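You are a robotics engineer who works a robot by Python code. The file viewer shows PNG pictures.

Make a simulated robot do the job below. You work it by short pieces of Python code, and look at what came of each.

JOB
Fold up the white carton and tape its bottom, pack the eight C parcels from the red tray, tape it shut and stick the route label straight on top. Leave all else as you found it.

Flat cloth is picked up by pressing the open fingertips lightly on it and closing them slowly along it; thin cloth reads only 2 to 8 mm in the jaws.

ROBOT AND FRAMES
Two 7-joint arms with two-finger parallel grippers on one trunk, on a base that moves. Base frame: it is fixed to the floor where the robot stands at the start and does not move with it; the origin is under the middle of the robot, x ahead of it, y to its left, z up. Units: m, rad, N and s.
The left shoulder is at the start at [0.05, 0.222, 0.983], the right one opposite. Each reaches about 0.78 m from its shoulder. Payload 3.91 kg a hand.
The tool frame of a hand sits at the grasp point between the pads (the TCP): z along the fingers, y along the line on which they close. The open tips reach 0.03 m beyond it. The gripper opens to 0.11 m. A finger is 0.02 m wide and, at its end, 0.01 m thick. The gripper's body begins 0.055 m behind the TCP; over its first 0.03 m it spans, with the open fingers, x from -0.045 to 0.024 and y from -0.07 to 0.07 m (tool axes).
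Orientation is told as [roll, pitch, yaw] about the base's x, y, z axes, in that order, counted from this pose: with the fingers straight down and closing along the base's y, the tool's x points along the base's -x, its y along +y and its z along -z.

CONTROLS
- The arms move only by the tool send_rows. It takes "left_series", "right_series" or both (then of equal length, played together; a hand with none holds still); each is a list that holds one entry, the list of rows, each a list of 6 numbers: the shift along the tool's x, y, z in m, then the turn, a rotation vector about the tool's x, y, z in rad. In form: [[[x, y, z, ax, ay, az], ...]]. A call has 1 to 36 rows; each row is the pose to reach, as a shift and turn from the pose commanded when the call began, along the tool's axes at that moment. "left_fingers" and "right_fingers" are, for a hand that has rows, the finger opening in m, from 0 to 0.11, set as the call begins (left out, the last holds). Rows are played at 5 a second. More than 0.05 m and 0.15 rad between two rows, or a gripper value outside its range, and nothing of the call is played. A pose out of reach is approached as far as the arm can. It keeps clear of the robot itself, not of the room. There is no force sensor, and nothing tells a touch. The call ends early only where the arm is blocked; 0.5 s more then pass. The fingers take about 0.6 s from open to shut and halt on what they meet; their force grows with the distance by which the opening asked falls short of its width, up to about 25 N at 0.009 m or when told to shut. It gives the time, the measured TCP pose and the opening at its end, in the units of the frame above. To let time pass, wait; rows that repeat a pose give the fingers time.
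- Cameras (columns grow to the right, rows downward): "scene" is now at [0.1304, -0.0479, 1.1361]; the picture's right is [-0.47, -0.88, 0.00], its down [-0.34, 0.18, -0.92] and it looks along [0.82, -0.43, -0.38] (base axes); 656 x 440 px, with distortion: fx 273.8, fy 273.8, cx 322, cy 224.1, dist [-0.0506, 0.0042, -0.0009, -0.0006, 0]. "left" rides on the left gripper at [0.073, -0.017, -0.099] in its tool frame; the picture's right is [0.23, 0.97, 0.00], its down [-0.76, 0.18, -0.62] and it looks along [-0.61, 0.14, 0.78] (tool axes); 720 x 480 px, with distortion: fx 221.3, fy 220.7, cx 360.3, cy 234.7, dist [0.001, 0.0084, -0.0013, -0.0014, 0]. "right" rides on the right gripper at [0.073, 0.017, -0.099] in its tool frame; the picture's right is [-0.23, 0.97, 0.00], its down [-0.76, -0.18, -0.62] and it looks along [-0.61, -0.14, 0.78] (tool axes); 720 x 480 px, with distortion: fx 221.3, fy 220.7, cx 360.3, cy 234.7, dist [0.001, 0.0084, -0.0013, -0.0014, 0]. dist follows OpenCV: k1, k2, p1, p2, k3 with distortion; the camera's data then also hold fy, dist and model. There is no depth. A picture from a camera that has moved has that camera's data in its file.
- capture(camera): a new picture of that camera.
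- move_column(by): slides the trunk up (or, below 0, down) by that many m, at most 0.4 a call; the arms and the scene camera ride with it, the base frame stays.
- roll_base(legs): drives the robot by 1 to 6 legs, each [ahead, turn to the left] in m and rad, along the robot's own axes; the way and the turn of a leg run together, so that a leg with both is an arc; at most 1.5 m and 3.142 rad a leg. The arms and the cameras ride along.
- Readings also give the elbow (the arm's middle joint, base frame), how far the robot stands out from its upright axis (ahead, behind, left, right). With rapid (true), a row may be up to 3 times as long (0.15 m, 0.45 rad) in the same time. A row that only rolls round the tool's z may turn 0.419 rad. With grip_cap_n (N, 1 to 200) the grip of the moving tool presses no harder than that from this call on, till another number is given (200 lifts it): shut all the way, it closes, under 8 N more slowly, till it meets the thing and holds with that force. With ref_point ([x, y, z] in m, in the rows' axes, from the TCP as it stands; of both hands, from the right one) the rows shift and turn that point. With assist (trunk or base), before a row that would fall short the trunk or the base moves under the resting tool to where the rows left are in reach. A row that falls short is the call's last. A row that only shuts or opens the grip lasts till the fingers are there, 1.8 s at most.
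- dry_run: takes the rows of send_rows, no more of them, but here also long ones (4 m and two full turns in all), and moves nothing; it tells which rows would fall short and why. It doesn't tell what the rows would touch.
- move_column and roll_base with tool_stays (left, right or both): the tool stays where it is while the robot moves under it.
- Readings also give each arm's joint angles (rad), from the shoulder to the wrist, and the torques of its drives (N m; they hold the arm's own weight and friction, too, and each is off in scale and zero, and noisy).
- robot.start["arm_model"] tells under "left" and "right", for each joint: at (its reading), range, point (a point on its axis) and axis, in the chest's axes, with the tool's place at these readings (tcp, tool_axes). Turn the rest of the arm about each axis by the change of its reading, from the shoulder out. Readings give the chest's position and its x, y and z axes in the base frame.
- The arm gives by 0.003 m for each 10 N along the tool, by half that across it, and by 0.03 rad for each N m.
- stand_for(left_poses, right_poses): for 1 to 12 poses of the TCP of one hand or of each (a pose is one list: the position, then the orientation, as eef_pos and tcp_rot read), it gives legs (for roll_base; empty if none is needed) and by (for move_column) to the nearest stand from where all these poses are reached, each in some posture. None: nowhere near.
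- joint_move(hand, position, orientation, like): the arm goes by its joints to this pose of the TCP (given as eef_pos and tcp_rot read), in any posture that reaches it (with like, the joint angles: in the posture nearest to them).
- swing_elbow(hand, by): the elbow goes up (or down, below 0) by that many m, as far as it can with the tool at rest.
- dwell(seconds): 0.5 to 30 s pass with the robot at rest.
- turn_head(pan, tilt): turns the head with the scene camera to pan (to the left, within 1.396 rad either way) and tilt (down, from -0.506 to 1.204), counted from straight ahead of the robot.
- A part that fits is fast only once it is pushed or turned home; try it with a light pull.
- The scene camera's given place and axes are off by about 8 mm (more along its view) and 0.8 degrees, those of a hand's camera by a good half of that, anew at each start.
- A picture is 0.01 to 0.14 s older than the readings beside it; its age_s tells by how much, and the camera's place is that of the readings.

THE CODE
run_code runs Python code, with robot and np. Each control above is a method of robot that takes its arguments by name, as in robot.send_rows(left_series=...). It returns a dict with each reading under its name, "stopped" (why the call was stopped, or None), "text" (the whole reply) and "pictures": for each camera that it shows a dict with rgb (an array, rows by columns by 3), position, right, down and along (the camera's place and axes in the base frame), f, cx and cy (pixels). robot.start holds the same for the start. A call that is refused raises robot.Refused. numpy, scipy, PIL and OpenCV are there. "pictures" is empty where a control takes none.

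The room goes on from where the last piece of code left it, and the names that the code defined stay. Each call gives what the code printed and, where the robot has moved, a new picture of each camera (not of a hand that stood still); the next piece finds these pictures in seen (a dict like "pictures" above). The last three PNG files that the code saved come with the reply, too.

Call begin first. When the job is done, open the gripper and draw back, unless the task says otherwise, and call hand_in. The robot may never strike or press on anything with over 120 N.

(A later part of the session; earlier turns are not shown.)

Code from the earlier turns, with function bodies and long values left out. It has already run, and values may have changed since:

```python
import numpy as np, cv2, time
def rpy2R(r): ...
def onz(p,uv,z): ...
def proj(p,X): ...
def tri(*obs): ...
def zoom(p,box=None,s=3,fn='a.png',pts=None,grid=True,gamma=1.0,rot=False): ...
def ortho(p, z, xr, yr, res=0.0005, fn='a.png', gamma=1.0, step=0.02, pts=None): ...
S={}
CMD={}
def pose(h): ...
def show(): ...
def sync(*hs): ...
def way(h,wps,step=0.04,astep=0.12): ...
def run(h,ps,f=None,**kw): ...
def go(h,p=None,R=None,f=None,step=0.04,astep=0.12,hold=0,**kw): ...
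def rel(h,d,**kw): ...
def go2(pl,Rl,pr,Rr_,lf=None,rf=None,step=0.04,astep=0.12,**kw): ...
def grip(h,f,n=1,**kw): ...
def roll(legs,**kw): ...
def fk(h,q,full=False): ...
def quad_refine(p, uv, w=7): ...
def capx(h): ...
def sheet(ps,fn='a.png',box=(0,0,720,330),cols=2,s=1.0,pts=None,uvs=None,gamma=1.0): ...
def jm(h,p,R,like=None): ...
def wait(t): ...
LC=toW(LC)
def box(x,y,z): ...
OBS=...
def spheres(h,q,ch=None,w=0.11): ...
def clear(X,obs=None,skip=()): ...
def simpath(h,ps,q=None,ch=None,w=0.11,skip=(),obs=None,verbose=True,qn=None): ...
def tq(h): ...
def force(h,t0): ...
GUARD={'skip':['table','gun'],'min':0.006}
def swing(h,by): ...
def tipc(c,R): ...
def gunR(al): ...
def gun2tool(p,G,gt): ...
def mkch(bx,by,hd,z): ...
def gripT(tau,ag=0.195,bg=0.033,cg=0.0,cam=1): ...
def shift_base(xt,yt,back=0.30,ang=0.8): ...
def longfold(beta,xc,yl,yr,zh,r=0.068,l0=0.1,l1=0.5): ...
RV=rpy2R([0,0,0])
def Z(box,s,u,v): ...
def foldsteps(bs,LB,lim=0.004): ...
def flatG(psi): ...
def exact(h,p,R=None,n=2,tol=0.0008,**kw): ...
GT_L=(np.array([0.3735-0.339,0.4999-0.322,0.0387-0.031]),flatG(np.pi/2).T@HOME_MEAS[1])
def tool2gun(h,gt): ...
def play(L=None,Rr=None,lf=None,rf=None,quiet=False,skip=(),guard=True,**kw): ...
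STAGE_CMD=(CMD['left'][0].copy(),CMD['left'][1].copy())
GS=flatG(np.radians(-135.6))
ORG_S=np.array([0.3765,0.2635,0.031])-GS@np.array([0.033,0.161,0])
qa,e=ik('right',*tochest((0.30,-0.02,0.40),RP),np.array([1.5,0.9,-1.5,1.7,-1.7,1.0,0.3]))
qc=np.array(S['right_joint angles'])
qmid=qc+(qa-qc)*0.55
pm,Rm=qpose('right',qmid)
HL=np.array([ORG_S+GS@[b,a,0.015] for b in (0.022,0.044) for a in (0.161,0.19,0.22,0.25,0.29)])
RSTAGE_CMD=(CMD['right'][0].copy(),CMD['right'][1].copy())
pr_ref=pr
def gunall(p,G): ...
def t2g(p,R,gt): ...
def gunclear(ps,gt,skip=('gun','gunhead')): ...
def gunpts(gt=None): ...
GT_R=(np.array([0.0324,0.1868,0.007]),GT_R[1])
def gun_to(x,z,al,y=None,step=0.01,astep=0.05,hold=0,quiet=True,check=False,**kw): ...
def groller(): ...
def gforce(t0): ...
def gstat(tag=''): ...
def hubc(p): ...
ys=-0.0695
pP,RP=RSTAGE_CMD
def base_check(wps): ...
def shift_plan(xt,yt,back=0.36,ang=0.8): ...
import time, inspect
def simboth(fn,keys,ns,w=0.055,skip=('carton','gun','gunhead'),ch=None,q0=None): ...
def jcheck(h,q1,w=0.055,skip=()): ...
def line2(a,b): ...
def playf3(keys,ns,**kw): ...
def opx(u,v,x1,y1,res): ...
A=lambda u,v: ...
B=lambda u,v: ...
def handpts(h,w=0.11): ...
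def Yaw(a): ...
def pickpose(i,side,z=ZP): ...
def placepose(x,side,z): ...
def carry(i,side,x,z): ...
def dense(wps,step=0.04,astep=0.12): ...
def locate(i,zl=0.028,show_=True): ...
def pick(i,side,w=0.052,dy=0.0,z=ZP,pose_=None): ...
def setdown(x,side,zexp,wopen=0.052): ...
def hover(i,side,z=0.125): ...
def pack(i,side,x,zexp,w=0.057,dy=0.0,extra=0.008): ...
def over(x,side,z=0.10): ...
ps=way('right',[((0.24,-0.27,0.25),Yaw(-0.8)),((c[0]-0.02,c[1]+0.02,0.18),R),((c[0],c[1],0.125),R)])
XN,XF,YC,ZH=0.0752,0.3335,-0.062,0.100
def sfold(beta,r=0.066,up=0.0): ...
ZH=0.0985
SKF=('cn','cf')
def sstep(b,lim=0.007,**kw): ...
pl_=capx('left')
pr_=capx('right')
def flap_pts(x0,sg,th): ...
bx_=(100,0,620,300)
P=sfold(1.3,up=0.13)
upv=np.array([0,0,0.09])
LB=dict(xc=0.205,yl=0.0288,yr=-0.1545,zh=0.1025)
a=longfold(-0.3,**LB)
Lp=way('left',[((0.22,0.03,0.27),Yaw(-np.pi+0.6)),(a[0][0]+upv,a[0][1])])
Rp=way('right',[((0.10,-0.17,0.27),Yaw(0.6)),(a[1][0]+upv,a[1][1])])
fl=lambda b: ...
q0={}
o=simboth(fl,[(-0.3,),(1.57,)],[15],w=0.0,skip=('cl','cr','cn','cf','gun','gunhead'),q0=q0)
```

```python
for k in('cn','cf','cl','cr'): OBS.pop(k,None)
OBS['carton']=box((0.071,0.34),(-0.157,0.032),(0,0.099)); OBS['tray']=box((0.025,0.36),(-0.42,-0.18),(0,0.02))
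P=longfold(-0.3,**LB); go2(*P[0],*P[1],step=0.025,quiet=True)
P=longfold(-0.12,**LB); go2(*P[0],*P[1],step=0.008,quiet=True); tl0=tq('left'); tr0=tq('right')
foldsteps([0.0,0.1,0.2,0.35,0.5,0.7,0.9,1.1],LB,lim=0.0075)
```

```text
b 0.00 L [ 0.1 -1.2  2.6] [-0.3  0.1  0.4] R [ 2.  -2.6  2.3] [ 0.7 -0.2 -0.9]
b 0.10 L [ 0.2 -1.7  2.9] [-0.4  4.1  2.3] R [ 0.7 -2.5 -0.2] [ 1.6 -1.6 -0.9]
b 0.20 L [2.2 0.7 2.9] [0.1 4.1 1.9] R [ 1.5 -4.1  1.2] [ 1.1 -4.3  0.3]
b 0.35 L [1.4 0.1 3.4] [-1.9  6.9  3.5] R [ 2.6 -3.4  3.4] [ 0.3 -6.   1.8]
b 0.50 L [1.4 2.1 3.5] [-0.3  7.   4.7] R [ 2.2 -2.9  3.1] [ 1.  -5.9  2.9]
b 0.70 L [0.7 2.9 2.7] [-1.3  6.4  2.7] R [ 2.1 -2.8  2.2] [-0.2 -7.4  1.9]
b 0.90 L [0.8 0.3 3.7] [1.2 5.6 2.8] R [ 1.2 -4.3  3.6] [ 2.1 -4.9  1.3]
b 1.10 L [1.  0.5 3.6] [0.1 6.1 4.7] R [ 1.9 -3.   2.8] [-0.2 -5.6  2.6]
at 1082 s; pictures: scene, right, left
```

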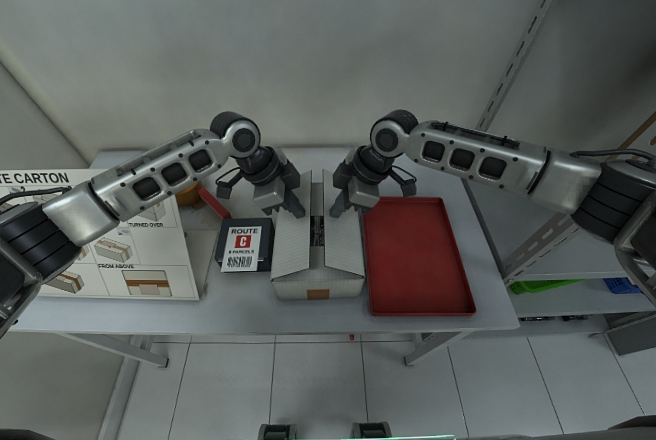

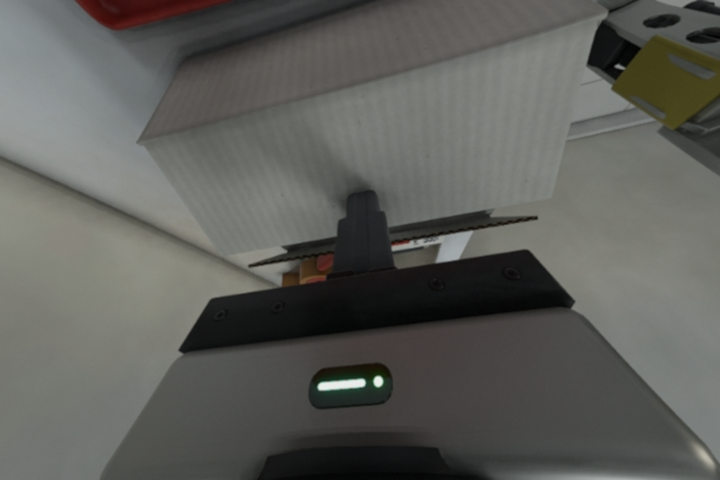

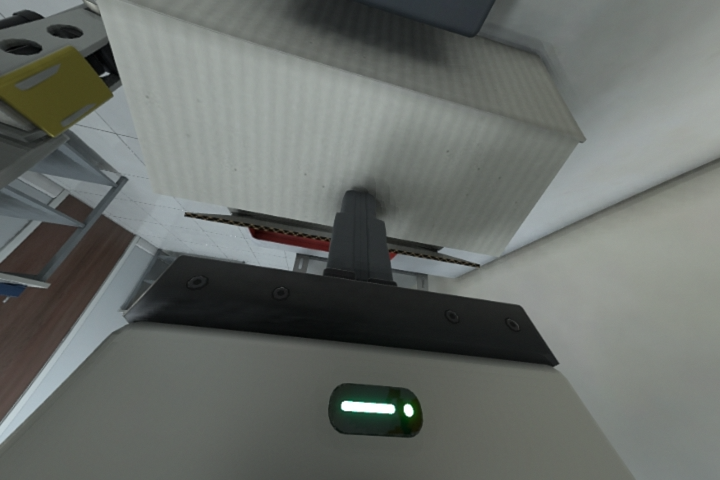

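```python
for b in (1.25,1.38,1.48,1.55,1.6,1.65,1.7):
    if not foldsteps([b],LB,lim=0.009): break
    if max(force('left',tl0)[2],force('right',tr0)[2])>10: break
for h in('left','right'):
    p,R=pose(h); print(h,'tip centre',p+R@[0,0,0.019],'low corner z',(p+R@[0.01,0,0.03])[2])
ps=capx('scene'); ortho(ps,0.103,(0.03,0.38),(-0.2,0.08),res=0.0004,fn='a.png',gamma=0.7)
```

```text
b 1.25 L [0.3 2.7 4.9] [0.2 7.7 5.7] R [ 2.4 -3.4  4.6] [ 1.2 -6.4  2.4]
b 1.38 L [ 1.6 -0.1  5.1] [0.5 6.3 6.2] R [ 2.3 -2.7  5. ] [ 1.6 -4.8  4.1]
b 1.48 L [0.4 0.2 6.5] [1.5 4.4 5.6] R [ 2.4 -2.3  4. ] [ 4.4 -2.4  2.6]
b 1.55 L [ 1.3 -0.6  6.6] [1.  4.9 5.4] R [ 2.1 -1.7  5. ] [ 2.8 -3.8  4. ]
Traceback (most recent call last):
  File "code246", line 2, in <module>
    if not foldsteps([b],LB,lim=0.009): break
           ~~~~~~~~~^^^^^^^^^^^^^^^^^^
  File "code109", line 6, in foldsteps
    ok=go2(*P[0],*P[1],step=0.008,quiet=True)
  File "code131", line 7, in play
    if worst[0]<GUARD['min'] or me>GUARD.get('ik',0.012): raise RuntimeError('guard %s %s ikerr %.3f'%(h,worst,me))
                                                          ^^^^^^^^^^^^^^^^^^^^^^^^^^^^^^^^^^^^^^^^^^^^^^^^^^^^^^^^^
RuntimeError: guard left (0.002, 'carton', 0) ikerr 0.000
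at 1085 s; pictures: scene, right, left
```

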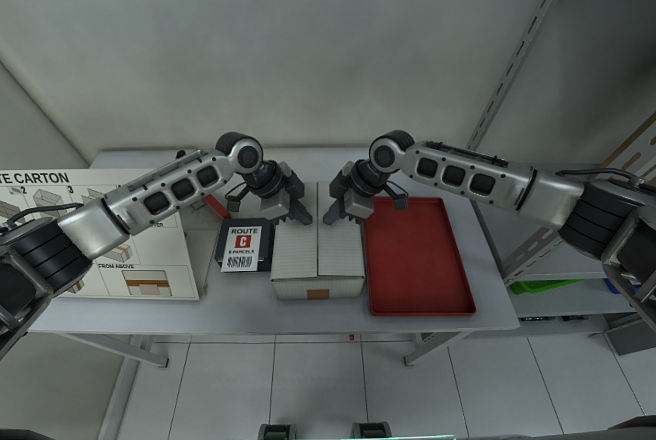

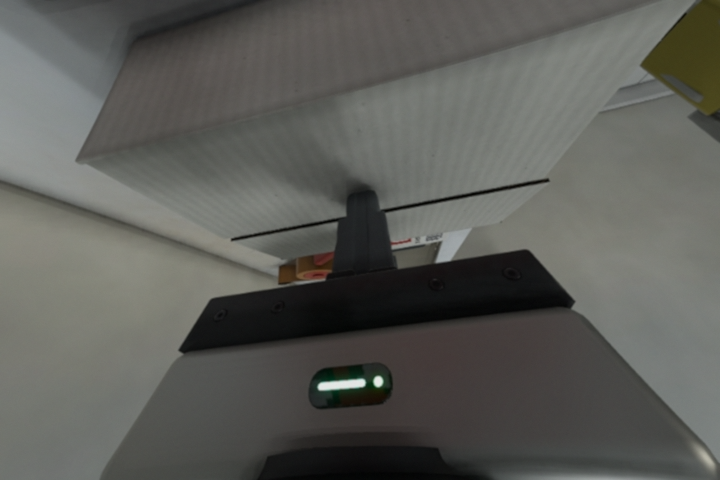

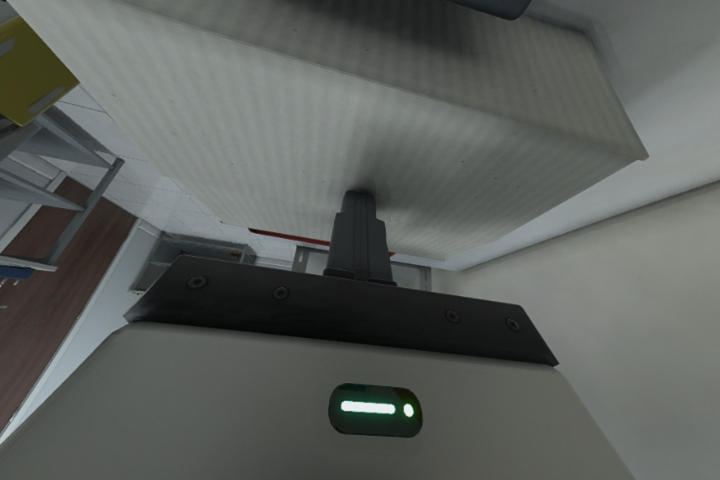

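```python
OBS['carton']=box((0.071,0.34),(-0.157,0.032),(0,0.085))
for b in (1.6,1.65,1.7,1.74):
    if not foldsteps([b],LB,lim=0.013): break
    if max(force('left',tl0)[2],force('right',tr0)[2])>10.5: break
bl=b
for h in('left','right'):
    p,R=pose(h); print(h,'tip centre',p+R@[0,0,0.019],'low corner z',(p+R@[0.01,0,0.03])[2])
wait(15)
ps=capx('scene'); ortho(ps,0.103,(0.03,0.38),(-0.2,0.08),res=0.0004,fn='a.png',gamma=0.7)
```

```text
b 1.60 L [ 1.2 -0.7  6.1] [1.1 4.6 5.7] R [ 2.2 -2.3  4.8] [ 2.8 -3.7  4.8]
b 1.65 L [ 2.  -1.3  5.6] [1.8 4.1 5.4] R [ 1.6 -2.   5.6] [ 3.  -3.1  6.2]
b 1.70 L [ 1.9 -1.   8.6] [ 1.9  4.9 10.4] R [ 1.6 -2.3  9. ] [ 1.3 -5.9 13.2]
left tip centre [ 0.2071 -0.0413  0.1152] low corner z 0.10078520590079905
right tip centre [ 0.2068 -0.0876  0.1157] low corner z 0.10119606969156224
at 1102 s; pictures: scene, right, left, a.png
```

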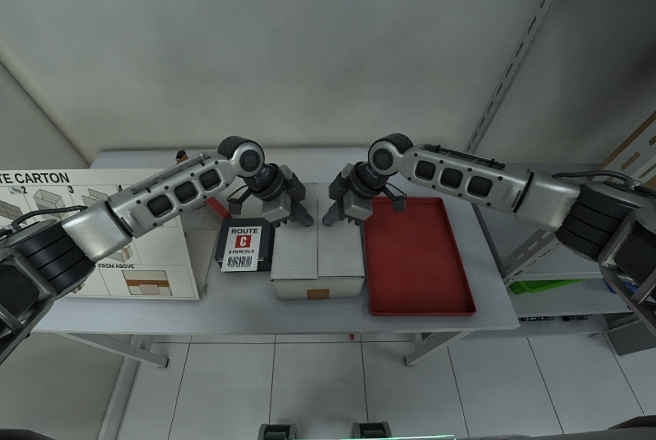

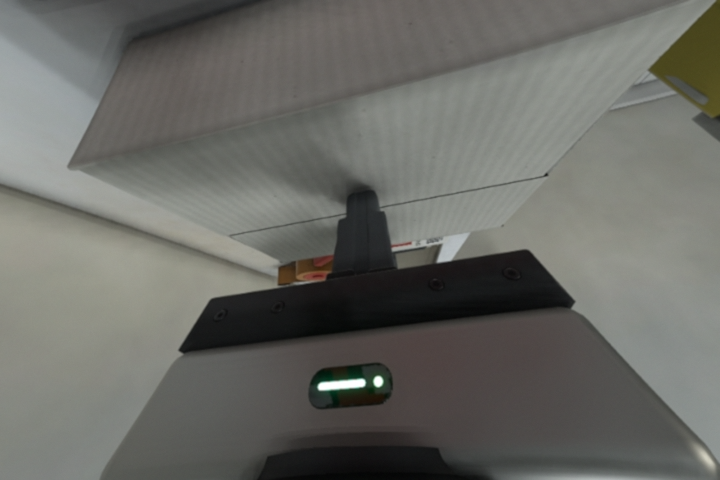

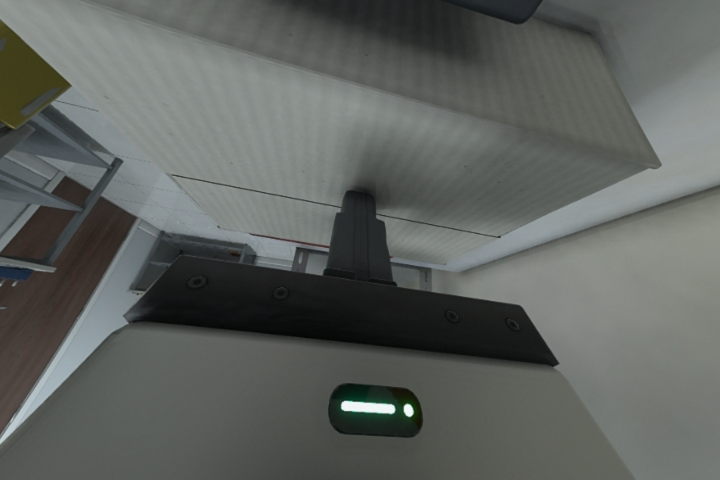

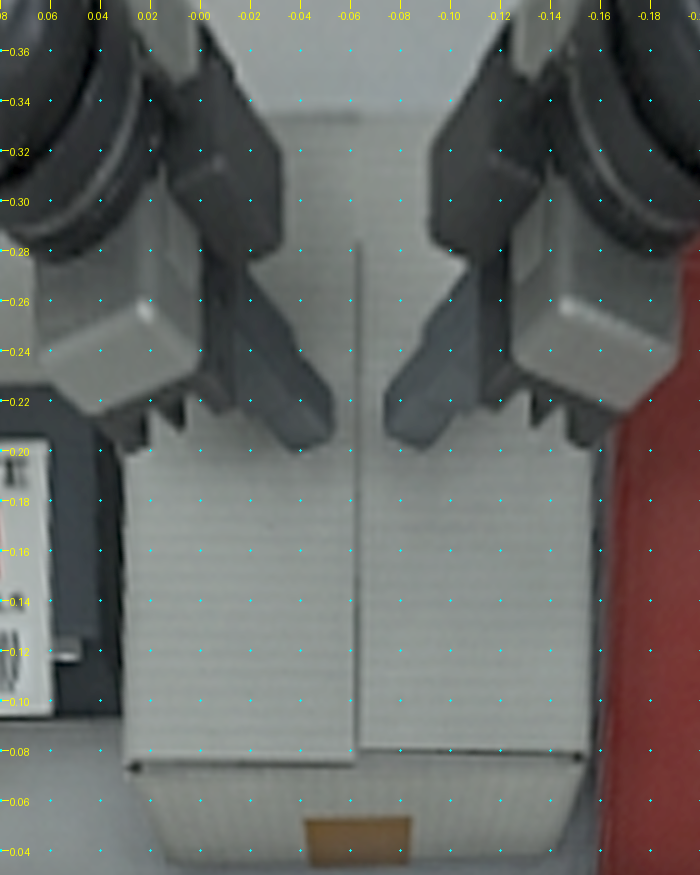

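```python
pl_=capx('left'); pr_=capx('right')
print('near',tri((pl_,(172,174.5)),(pr_,(546,176.5))),'far',tri((pl_,(500,237)),(pr_,(231,236))))
for b in (1.55,1.4,1.25,1.1,0.95):
    foldsteps([b],LB,lim=0.02)
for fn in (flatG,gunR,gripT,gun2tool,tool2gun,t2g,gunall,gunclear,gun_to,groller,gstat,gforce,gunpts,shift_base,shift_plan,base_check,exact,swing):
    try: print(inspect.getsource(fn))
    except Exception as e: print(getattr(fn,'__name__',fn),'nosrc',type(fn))
print(GT_R,GT_L,ys,RSTAGE_CMD,STAGE_CMD,qa,qmid,qc,pm,Rm)
```

```text
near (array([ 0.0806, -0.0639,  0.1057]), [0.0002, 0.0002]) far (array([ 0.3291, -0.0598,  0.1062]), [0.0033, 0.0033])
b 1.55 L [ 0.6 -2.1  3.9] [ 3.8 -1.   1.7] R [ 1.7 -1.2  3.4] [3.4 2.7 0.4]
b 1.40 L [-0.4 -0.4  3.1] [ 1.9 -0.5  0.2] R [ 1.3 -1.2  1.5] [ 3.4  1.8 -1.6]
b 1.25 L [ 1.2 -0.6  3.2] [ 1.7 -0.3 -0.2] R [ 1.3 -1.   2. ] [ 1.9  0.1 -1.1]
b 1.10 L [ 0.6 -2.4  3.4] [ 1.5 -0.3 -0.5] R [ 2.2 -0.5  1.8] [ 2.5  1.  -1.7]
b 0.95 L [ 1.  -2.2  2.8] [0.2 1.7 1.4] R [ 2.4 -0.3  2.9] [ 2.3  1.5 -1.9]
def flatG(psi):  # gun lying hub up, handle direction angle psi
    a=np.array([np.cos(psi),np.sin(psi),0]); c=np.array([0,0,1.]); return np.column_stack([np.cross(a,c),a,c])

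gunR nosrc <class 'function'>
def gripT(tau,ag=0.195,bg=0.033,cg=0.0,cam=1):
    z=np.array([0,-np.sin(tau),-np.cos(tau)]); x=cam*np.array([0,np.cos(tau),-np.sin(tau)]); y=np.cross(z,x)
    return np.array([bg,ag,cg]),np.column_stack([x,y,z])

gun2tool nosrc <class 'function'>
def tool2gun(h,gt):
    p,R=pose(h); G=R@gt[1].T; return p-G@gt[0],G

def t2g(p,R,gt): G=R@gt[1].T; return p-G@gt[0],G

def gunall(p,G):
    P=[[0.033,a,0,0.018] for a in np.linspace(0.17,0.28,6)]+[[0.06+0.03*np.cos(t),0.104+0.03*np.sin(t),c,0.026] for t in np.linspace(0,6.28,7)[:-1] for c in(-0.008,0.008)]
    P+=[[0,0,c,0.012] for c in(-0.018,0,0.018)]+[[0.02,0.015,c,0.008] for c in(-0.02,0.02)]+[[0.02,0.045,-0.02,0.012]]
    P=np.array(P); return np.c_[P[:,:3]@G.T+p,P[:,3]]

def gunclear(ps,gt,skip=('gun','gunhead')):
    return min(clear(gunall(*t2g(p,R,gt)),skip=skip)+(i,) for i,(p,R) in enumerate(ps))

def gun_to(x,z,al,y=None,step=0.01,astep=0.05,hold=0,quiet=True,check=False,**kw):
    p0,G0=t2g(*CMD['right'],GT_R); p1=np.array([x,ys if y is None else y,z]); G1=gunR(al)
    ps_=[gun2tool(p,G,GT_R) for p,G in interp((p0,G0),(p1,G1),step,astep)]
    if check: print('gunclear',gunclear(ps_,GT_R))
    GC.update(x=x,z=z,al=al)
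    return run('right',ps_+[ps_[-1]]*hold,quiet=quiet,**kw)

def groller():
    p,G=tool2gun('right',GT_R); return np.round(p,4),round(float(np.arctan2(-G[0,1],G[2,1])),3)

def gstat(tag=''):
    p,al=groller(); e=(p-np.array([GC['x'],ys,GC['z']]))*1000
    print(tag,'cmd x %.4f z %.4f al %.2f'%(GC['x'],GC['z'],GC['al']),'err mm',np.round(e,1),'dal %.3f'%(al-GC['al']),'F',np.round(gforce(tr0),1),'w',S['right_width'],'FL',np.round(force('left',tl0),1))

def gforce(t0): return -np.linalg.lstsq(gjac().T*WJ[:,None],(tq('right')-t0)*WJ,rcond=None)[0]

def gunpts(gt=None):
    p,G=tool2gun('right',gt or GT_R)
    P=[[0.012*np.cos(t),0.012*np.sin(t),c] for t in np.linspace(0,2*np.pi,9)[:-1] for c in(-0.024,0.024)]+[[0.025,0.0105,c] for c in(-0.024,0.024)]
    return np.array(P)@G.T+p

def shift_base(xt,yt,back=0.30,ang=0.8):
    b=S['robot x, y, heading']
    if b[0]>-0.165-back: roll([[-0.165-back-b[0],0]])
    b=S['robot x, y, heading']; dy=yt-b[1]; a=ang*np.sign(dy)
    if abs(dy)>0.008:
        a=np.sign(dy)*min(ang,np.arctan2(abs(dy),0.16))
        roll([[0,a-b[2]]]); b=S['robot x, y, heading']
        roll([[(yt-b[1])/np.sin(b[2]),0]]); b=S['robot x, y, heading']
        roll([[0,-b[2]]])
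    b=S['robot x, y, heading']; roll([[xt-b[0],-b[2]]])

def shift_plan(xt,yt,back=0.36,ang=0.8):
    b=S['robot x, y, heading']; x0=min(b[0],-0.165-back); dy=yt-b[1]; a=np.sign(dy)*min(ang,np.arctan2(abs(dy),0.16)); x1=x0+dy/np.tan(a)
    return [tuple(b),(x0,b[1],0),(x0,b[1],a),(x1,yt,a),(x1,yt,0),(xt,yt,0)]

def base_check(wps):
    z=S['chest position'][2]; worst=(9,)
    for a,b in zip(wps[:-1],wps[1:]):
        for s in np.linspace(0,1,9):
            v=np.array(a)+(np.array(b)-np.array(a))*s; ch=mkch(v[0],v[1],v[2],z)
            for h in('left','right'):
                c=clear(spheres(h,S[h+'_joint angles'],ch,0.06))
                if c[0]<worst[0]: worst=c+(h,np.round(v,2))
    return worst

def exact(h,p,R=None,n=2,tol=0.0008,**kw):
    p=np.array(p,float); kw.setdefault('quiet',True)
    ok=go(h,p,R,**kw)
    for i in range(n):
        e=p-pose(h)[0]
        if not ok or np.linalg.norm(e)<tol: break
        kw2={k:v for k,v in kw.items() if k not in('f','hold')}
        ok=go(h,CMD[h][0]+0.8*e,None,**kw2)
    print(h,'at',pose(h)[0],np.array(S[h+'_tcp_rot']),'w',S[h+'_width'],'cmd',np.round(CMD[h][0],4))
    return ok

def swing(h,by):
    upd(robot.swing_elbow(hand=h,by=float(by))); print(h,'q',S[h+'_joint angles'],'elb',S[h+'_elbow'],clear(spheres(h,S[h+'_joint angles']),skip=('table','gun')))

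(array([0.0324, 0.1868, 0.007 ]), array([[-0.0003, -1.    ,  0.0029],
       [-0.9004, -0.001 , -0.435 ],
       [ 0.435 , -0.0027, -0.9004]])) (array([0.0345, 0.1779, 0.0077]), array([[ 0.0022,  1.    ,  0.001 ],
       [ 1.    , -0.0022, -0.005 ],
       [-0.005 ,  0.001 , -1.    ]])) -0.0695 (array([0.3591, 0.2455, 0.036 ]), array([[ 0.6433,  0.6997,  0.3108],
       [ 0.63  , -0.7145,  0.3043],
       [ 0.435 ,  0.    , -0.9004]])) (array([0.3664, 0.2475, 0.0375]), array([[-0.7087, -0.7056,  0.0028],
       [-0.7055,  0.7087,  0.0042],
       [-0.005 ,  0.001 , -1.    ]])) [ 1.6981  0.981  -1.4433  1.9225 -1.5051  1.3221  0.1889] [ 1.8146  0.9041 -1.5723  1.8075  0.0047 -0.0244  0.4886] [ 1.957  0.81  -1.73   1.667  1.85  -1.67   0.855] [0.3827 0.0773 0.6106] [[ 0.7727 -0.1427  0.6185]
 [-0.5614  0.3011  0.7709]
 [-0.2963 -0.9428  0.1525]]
at 1106 s; pictures: scene, right, left
```

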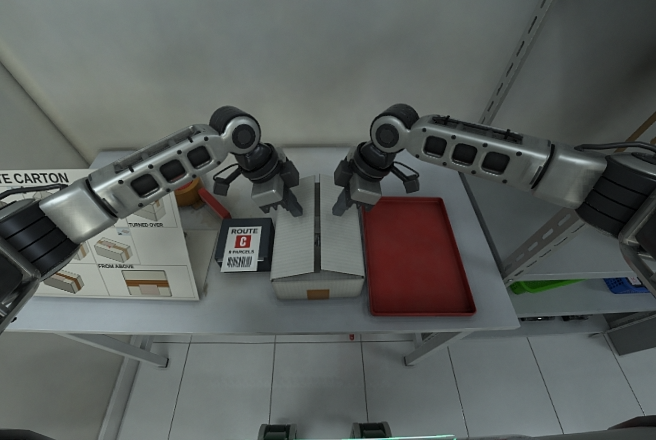

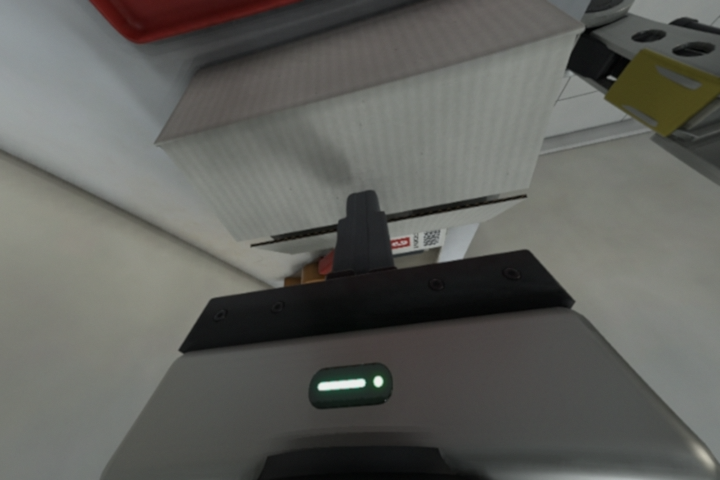

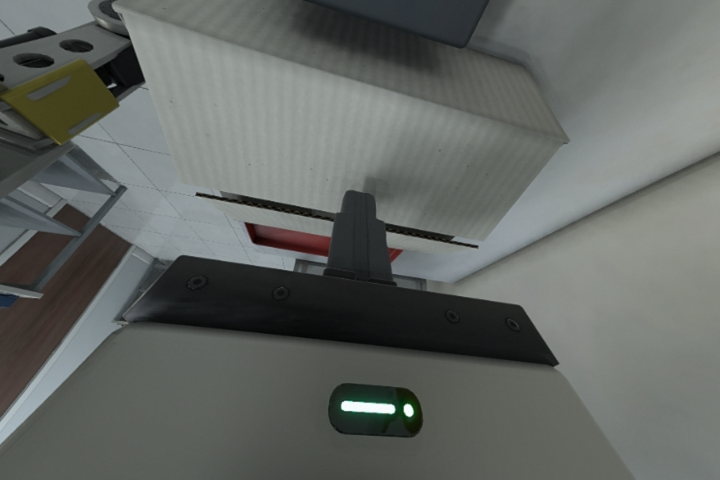

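```python
OBS['carton']=box((0.071,0.34),(-0.157,0.032),(0,0.13))
go2(CMD['left'][0]+[0,0.03,0.08],None,CMD['right'][0]+[0,-0.03,0.08],None,quiet=True,skip=('carton',))
b_=S['robot x, y, heading']
go2((b_[0]+0.37,b_[1]+0.14,0.39),RV,(b_[0]+0.37,b_[1]-0.14,0.39),RV,quiet=True); show()
wp=shift_plan(-0.168,0.164); print(np.round(wp,3),base_check(wp))
ch=mkch(-0.168,0.164,0,0.49); c_,C_=ch
for n,q in(('qmid',qmid),('qa',qa),('qc',qc)): print(n,c_+C_@fk('right',q)[0])
print(OBS['gun'],OBS['gunhead'],GUARD)
```

```text
left [0.1044 0.0695 0.3914] [-0.002  0.002  0.001] w 0.0 q [1.639, 0.738, -1.325, 2.025, 1.751, -1.806, 1.316] elb [0.0166 0.3372 0.5098]
right [ 0.1042 -0.211   0.3917] [-0.003 -0.004 -0.005] w 0.0001 q [1.651, 0.721, -1.34, 2.023, 1.747, -1.798, 1.33] elb [ 0.0177 -0.4768  0.5156]
base [-0.2653 -0.0712  0.    ] chest [-0.267  -0.0733  0.4895] travel [-0.485, -0.003] t 1110.3
[[-0.265 -0.071  0.   ]
 [-0.525 -0.071  0.   ]
 [-0.525 -0.071  0.8  ]
 [-0.297  0.164  0.8  ]
 [-0.297  0.164  0.   ]
 [-0.168  0.164  0.   ]] (0.04, 'lwall', 'left', array([-0.3 ,  0.16,  0.6 ]))
qmid [0.3819 0.0805 0.6134]
qa [ 0.2992 -0.0168  0.4028]
qc [ 0.2891 -0.0578  0.4129]
(array([0.4011, 0.3184, 0.031 ]), array([[-0.6997, -0.7145,  0.    ],
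       [ 0.7145, -0.6997,  0.    ],
       [ 0.    ,  0.    ,  1.    ]]), array([0.055, 0.055, 0.03 ])) (array([0.4969, 0.3492, 0.031 ]), array([[-0.6997, -0.7145,  0.    ],
       [ 0.7145, -0.6997,  0.    ],
       [ 0.    ,  0.    ,  1.    ]]), array([0.025, 0.03 , 0.03 ])) {'skip': ['table', 'gun', 'gunhead'], 'min': 0.004}
at 1110 s; pictures: scene, right, left
```

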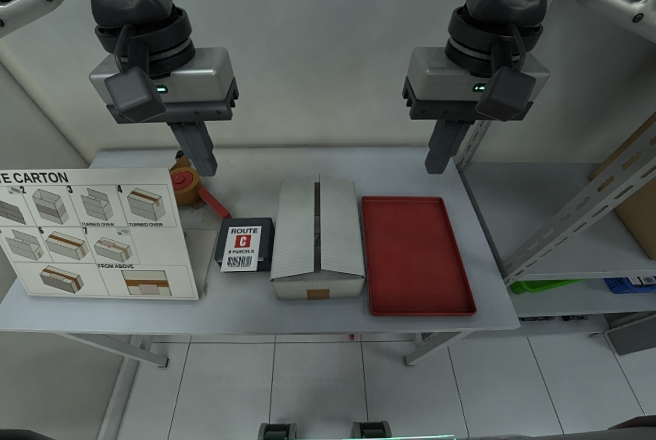

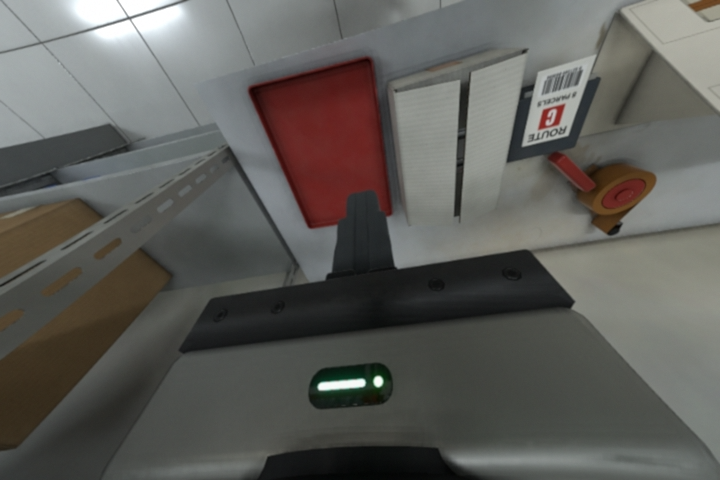

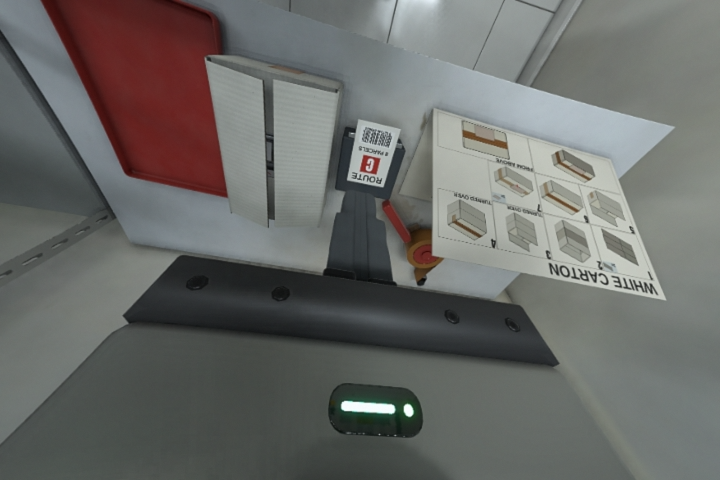

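```python
go('left',(b_[0]+0.37,b_[1]+0.10,0.39),RV,quiet=True); print(base_check(shift_plan(-0.168,0.164)))
shift_base(-0.168,0.164,back=0.36); wait(.5); sync(); show()
```

```text
(0.05, 'shelf', 'right', array([-0.27, -0.07,  0.  ]))
base [-0.5295 -0.0726 -0.005 ]
base [-0.5275 -0.0689  0.808 ]
base [-0.3035  0.1571  0.811 ]
base [-0.3041  0.1593 -0.005 ]
base [-0.1649  0.1606  0.002 ]
left [0.2069 0.2622 0.3941] [-0.002  0.001 -0.002] w 0.0 q [1.696, 0.611, -1.396, 1.976, 1.768, -1.751, 1.389] elb [0.1371 0.5387 0.5237]
right [0.2081 0.0232 0.3919] [-0.005 -0.003  0.001] w 0.0001 q [1.648, 0.721, -1.34, 2.021, 1.744, -1.798, 1.326] elb [ 0.1167 -0.2436  0.5125]
base [-0.1644  0.1606  0.002 ] chest [-0.166   0.1606  0.491 ] travel [-0.485, -0.002] t 1122.7
at 1123 s; pictures: scene, right, left
```

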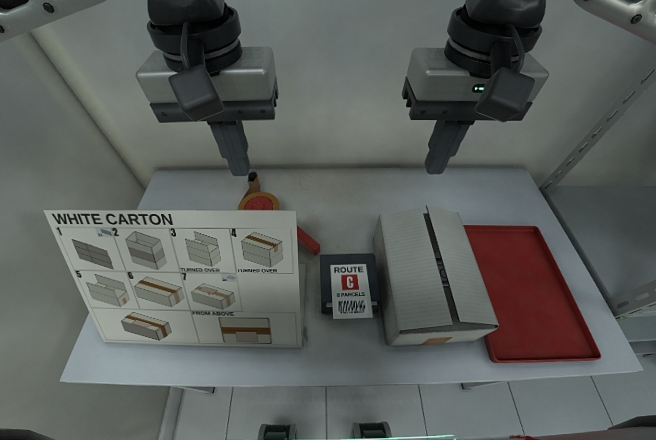

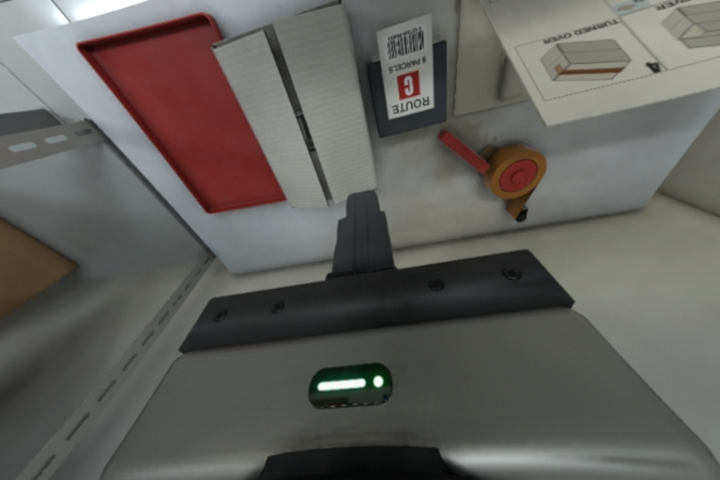

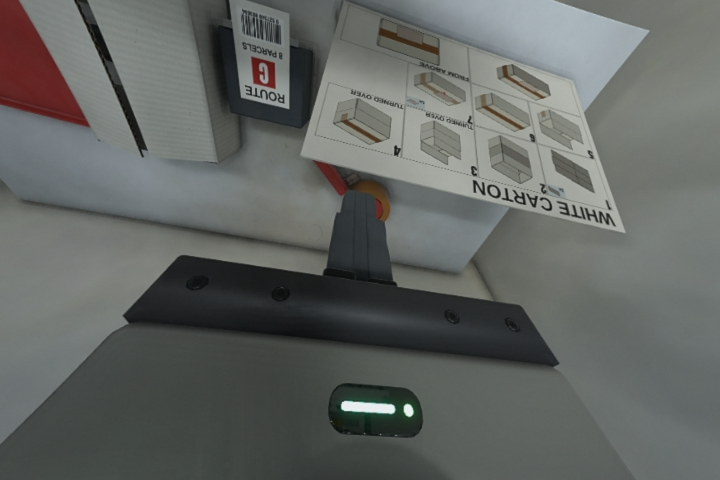

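```python
pr_=capx('right'); print(np.array(LC)); q=quad_refine(pr_,proj(pr_,LC),w=5); X=onz(pr_,q,float(np.mean(np.array(LC)[:,2]))); print('label now - old (mm)',np.round((X-np.array(LC))*1000,1))
go('left',(0.14,0.37,0.40),RV,quiet=True); 
go('right',(0.29,-0.06,0.41),RV,f=0.06,quiet=True); show()
print(jcheck('right',np.array(qmid),w=0.06))
```

```text
[[0.2198 0.1442 0.0752]
 [0.2209 0.0679 0.0749]
 [0.1073 0.0666 0.075 ]
 [0.1059 0.1426 0.0749]]
label now - old (mm) [[ 0.4 -0.5 -0.2]
 [ 0.4 -1.3  0.1]
 [ 0.2 -1.   0. ]
 [ 0.6 -1.1  0.1]]
left [0.139  0.3695 0.4016] [-0.002  0.001 -0.002] w 0.0 q [1.691, 1.056, -1.29, 2.306, 1.883, -1.81, 1.293] elb [0.0467 0.6322 0.5176]
right [ 0.288  -0.0584  0.4131] [-0.001 -0.003  0.002] w 0.0601 q [1.721, 0.817, -1.408, 1.693, 1.709, -1.824, 0.901] elb [ 0.0994 -0.2675  0.5253]
base [-0.1629  0.1585  0.    ] chest [-0.166   0.1606  0.4911] travel [-0.485, -0.002] t 1125.6
right tcp range [ 0.2875 -0.0587  0.4125] [0.4545 0.0773 0.6179] clear (0.116, 'wall')
0.116
at 1126 s; pictures: scene, right, left
```

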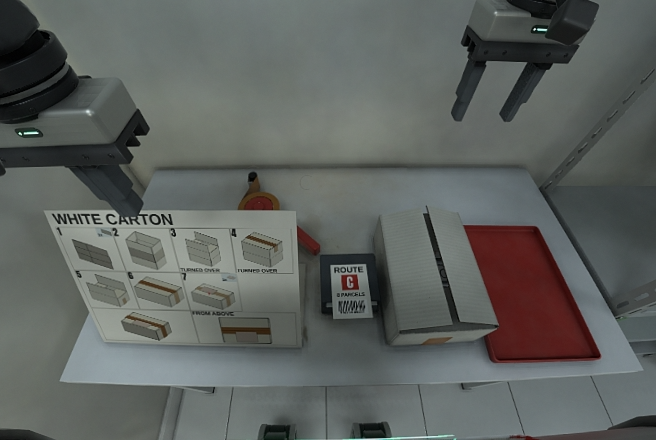

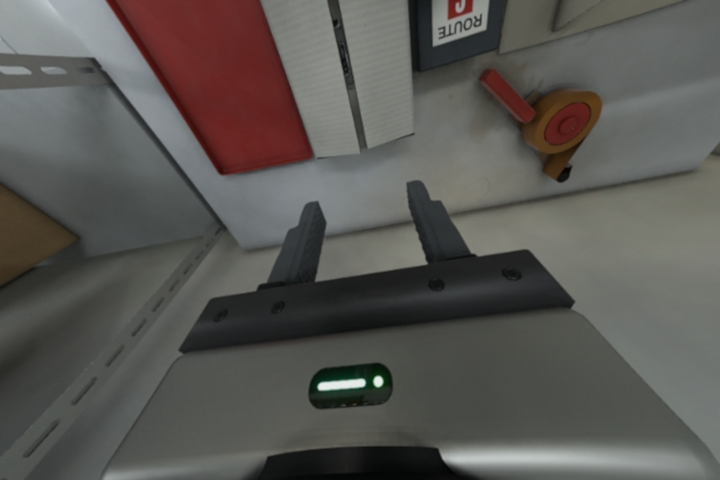

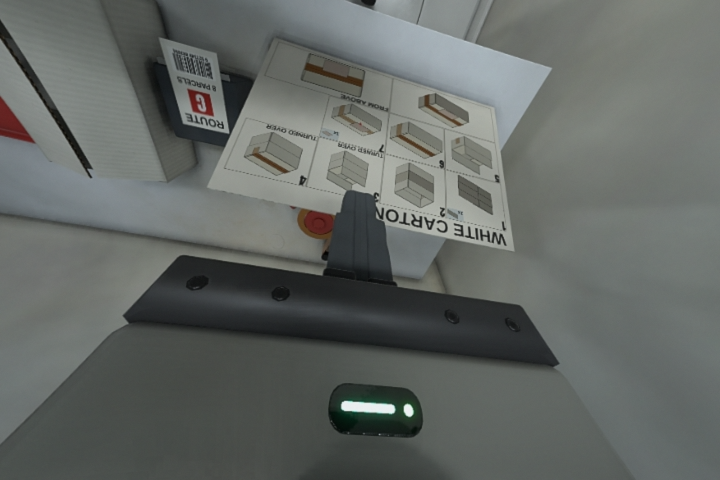

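```python
jm('right',pm,Rm,like=qmid); jm('right',(0.30,-0.02,0.40),RP,like=qa); show()
ys=-0.0635; top=0.1035; xf=0.3365; xn=0.0725
def gpath(keys,step=0.03,astep=0.1):
    G=[(np.array([x,ys,z]),gunR(al)) for x,z,al in keys]
    return [gun2tool(p,g,GT_R) for p,g in dense(G,step,astep)]
for cz in(0.49,0.44,0.40):
    ch=mkch(-0.165,0.1606,0,cz); ch2=mkch(-0.355,0.1606,0,cz); print('chest',cz)
    P1=dense([CMD['right'],gun2tool((0.38,ys,0.2),gunR(0.1),GT_R)])+gpath([(0.38,0.2,0.1),(0.36,top-0.055,0.1),(xf+0.012,top-0.055,0.1),(xf+0.012,top+0.01,0.1),(0.21,top+0.012,0.3)])
    qs,me,mm,wo=simpath('right',P1,ch=ch,w=0.03,skip=['gun','gunhead'])
    print('  min',np.round(np.min(qs,0),2),'max',np.round(np.max(qs,0),2),gunclear(P1[8:],GT_R,skip=('gun','gunhead','carton')))
    P2=gpath([(0.21,top+0.012,0.3),(xn,top+0.012,0.92),(xn-0.012,top,0.92),(xn-0.012,top-0.055,0.92),(xn-0.015,top-0.055,0.5),(xn-0.05,top-0.04,0.5),(xn-0.05,top+0.1,0.5)])
    qs2,me,mm,wo=simpath('right',P2,q=qs[-1],ch=ch2,w=0.03,skip=['gun','gunhead'])
    print('  min',np.round(np.min(qs2,0),2),'max',np.round(np.max(qs2,0),2),gunclear(P2,GT_R,skip=('gun','gunhead','carton')))
    RHd=rpy2R([0,-0.6,-0.95]); hp=tipc((xn+0.075,ys,top+0.013),RHd)
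    for c_ in(ch,ch2):
        simpath('left',dense([CMD['left'],(hp[0]+[0,0.05,0.2],RHd),hp]),ch=c_,w=0.07,skip=['gun','gunhead','carton'])
```

```text
right at [0.3833 0.0781 0.6156] [-1.731 -0.3    2.512] q [1.824, 0.906, -1.571, 1.813, 0.199, -0.03, 0.298]
right at [ 0.3004 -0.0199  0.4   ] [-0.001  0.452 -2.364] q [1.693, 0.983, -1.428, 1.927, -1.504, 1.332, 0.192]
left [0.14   0.3685 0.3993] [-0.002  0.001 -0.002] w 0.0 q [1.7, 1.052, -1.285, 2.3, 1.894, -1.817, 1.295] elb [0.0471 0.6342 0.5131]
right [ 0.3004 -0.0199  0.4   ] [-0.001  0.452 -2.364] w 0.0601 q [1.693, 0.983, -1.428, 1.927, -1.504, 1.332, 0.192] elb [ 0.0647 -0.2981  0.507 ]
base [-0.163   0.1585  0.    ] chest [-0.1658  0.1602  0.4852] travel [-0.483, 0.0] t 1132.5
chest 0.49
right n 39 ikerr 0.000 margin 0.49 clear (0.066, 'carton', 30) q [ 1.07  1.53 -1.44  2.02 -0.48  0.85  1.18]
  min [ 1.07  0.8  -1.44  0.94 -1.51  0.85  0.19] max [ 1.68  1.53 -1.42  2.02 -0.48  1.52  1.57] (0.036, 'table', 21)
right n 23 ikerr 0.000 margin 0.27 clear (0.087, 'carton', 15) q [ 0.96  1.78 -1.17  2.24 -0.35  0.82  1.07]
  min [ 0.52  0.93 -1.5   1.17 -0.57  0.63 -0.47] max [ 1.22  1.78 -1.17  2.24  0.22  1.17  1.26] (0.036, 'table', 10)
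left n 17 ikerr 0.000 margin 0.16 clear (0.067, 'lwall', 0) q [ 1.19 -0.23 -1.96  1.54  0.62 -0.99  1.2 ]
left n 17 ikerr 0.000 margin 0.10 clear (0.085, 'disp', 16) q [ 1.12 -0.3  -1.64  0.78  1.06 -0.73  0.27]
chest 0.44
right n 39 ikerr 0.000 margin 0.40 clear (0.066, 'carton', 30) q [ 1.23  1.58 -1.43  2.07 -0.5   0.91  1.34]
  min [ 1.23  0.79 -1.45  1.   -1.43  0.91  0.18] max [ 1.77  1.58 -1.38  2.07 -0.5   1.6   1.66] (0.036, 'table', 21)
right n 23 ikerr 0.000 margin 0.26 clear (0.087, 'carton', 15) q [ 1.13  1.79 -1.13  2.25 -0.38  0.9   1.29]
  min [ 0.85  0.96 -1.71  1.22 -0.58  0.63 -0.31] max [ 1.32  1.79 -1.13  2.25  0.15  1.19  1.37] (0.036, 'table', 10)
left n 17 ikerr 0.000 margin 0.10 clear (0.067, 'card', 16) q [ 1.33 -0.22 -1.9   1.64  0.73 -1.04  1.22]
left n 17 ikerr 0.000 margin 0.08 clear (0.085, 'disp', 16) q [ 1.22 -0.25 -1.62  0.93  1.07 -0.83  0.35]
chest 0.4
right n 39 ikerr 0.000 margin 0.33 clear (0.066, 'carton', 30) q [ 1.35  1.6  -1.41  2.09 -0.51  0.97  1.47]
  min [ 1.33  0.75 -1.45  0.96 -1.37  0.97  0.17] max [ 1.85  1.6  -1.35  2.09 -0.51  1.68  1.72] (0.036, 'table', 21)
right n 23 ikerr 0.000 margin 0.19 clear (0.087, 'carton', 15) q [ 1.25  1.77 -1.07  2.23 -0.4   0.97  1.45]
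  min [ 1.04  0.97 -1.8   1.24 -0.58  0.64 -0.1 ] max [ 1.41  1.86 -1.07  2.32  0.01  1.22  1.45] (0.036, 'table', 10)
left n 17 ikerr 0.000 margin 0.02 clear (0.055, 'card', 16) q [ 1.43 -0.22 -1.85  1.71  0.83 -1.08  1.22]
left n 17 ikerr 0.000 margin 0.01 clear (0.085, 'disp', 16) q [ 1.3  -0.22 -1.59  1.01  1.11 -0.9   0.39]
at 1132 s; pictures: scene, right
```

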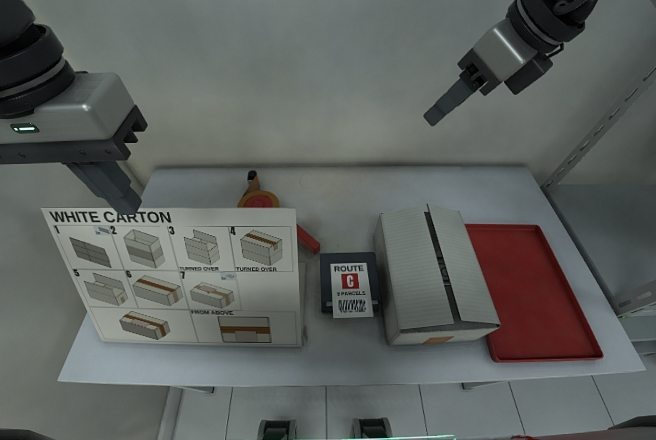

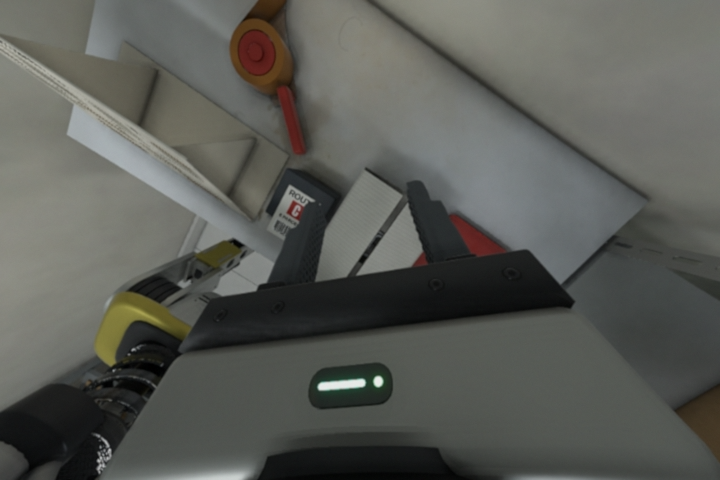

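```python
print(pP,RP is RSTAGE_CMD[1],np.round(RP,3))
pg,Rg=RSTAGE_CMD
for via in([(0.40,0.12,0.30),(0.39,0.21,0.16),pg+[0,0,0.06]],[(0.38,0.12,0.30),pg+[0.0,-0.02,0.14],pg+[0,0,0.06]]):
    P=dense([CMD['right']]+[(np.array(v),Rg) for v in via]+[(pg,Rg)],0.03)
    qs,me,mm,wo=simpath('right',P,w=0.06,skip=['gun','gunhead','table'])
    print([clear(spheres('right',q,w=0.06),skip=['gun','gunhead','table']) for q in qs[::3]])
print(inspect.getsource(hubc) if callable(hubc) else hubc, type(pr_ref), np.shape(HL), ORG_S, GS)
```

```text
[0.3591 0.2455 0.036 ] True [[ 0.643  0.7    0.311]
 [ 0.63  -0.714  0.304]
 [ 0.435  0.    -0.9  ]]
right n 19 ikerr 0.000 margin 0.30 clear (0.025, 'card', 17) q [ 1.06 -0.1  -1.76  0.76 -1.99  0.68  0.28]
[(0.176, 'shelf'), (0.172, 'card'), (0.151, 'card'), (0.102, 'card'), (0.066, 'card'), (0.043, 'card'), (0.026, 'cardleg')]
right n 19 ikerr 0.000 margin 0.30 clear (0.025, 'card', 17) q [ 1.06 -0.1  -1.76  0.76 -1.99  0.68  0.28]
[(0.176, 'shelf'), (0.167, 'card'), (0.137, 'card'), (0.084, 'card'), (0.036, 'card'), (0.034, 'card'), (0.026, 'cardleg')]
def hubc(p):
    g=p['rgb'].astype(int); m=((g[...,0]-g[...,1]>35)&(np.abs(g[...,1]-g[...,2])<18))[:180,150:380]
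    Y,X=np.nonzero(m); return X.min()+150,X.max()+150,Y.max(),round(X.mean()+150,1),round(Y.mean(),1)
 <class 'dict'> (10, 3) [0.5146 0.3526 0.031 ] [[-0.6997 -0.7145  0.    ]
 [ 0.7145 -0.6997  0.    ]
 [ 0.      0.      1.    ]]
at 1132 s; pictures: none, as the robot has not moved
```

```python
run('right',way('right',[((0.40,0.12,0.30),Rg),((0.39,0.21,0.16),Rg)],0.035),0.06,quiet=True); swing('right',0.04)
go('right',pg+[0,0,0.06],Rg,step=0.025,hold=1,quiet=True); show(); print(clear(spheres('right',S['right_joint angles'],w=0.06),skip=['gun','gunhead','table']))
pr_=capx('right'); print(np.round(HL,3))
Hh=np.array([[0.033+s*0.013,a,0.018] for s in(-1,1) for a in(0.16,0.2,0.24,0.275)]+[[0.06,0.104,0.026]])@GS.T+ORG_S
zoom(pr_,(150,0,600,300),2.8,'a.png',pts=proj(pr_,Hh),gamma=0.7)
```

```text
right q [1.436, 0.082, -1.927, 1.108, -1.696, 0.754, 0.37] elb [ 0.1779 -0.0665  0.4419] (0.058, 'card')
left [0.1398 0.3683 0.399 ] [-0.002  0.001 -0.002] w 0.0 q [1.689, 1.056, -1.29, 2.306, 1.883, -1.81, 1.295] elb [0.0471 0.6311 0.5157]
right [0.358  0.2449 0.0954] [-0.005  0.448 -2.372] w 0.0601 q [1.311, -0.045, -2.012, 1.002, -1.803, 0.66, 0.492] elb [ 0.1692 -0.0312  0.4064]
base [-0.163   0.1585  0.    ] chest [-0.1646  0.1594  0.49  ] travel [-0.483, 0.0] t 1137.4
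(0.028, 'card')
[[0.384 0.256 0.046]
 [0.363 0.235 0.046]
 [0.342 0.214 0.046]
 [0.321 0.193 0.046]
 [0.292 0.165 0.046]
 [0.369 0.271 0.046]
 [0.348 0.251 0.046]
 [0.327 0.23  0.046]
 [0.305 0.209 0.046]
 [0.277 0.181 0.046]]
at 1137 s; pictures: scene, right, a.png
```

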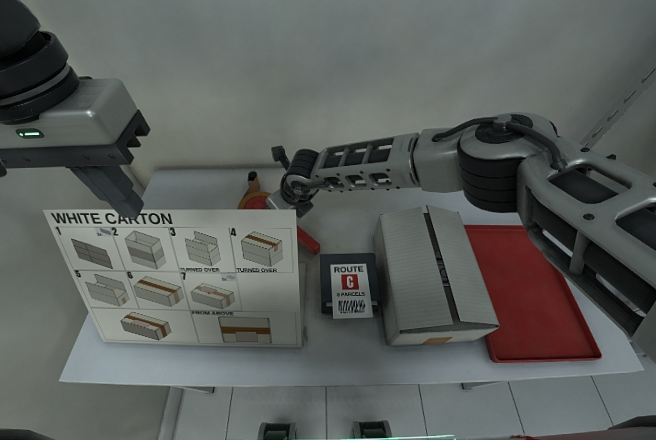

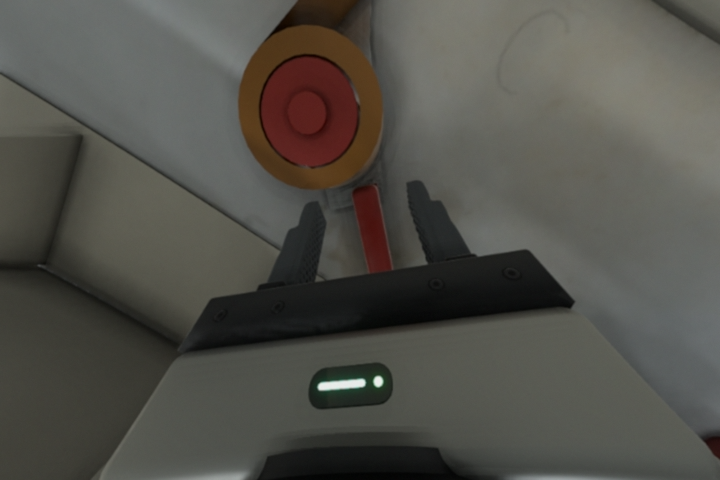

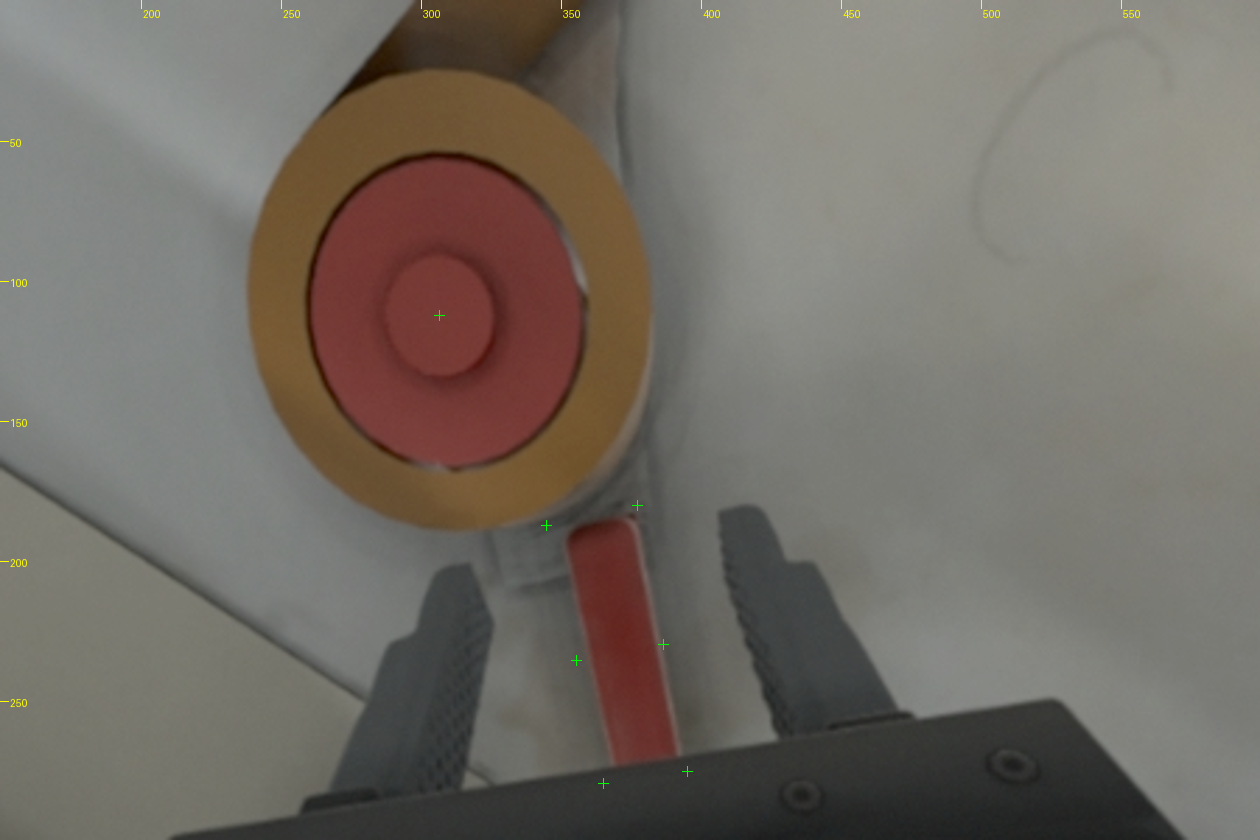

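```python
go('right',pg+[0,0,0.02],Rg,step=0.015,quiet=True); tr0=tq('right')
exact('right',(0.3594,0.245,0.0358),Rg,step=0.008); print(np.round(force('right',tr0),1))
grip('right',0.0,n=4,quiet=True,grip_cap_n=200); pr_=capx('right'); print(S['right_width'],pose('right')[0],hubc(pr_),hubc(pr_ref))
rel('right',(0,0,0.03),step=0.01,quiet=True); pr_=capx('right'); print(S['right_width'],hubc(pr_))
sheet([pr_ref,pr_],'a.png',box=(150,0,500,300),s=1.8,gamma=0.7)
```

```text
right at [0.3572 0.2457 0.0369] [-0.005  0.448 -2.372] w 0.0601 cmd [0.3579 0.2458 0.036 ]
[-1.1 -1.   0.9]
0.0219 [0.3571 0.2458 0.037 ] (np.int64(197), np.int64(345), np.int64(156), np.float64(270.5), np.float64(73.0)) (np.int64(197), np.int64(347), np.int64(158), np.float64(272.2), np.float64(74.1))
0.0219 (np.int64(197), np.int64(345), np.int64(156), np.float64(270.9), np.float64(72.8))
at 1143 s; pictures: scene, right, a.png
```

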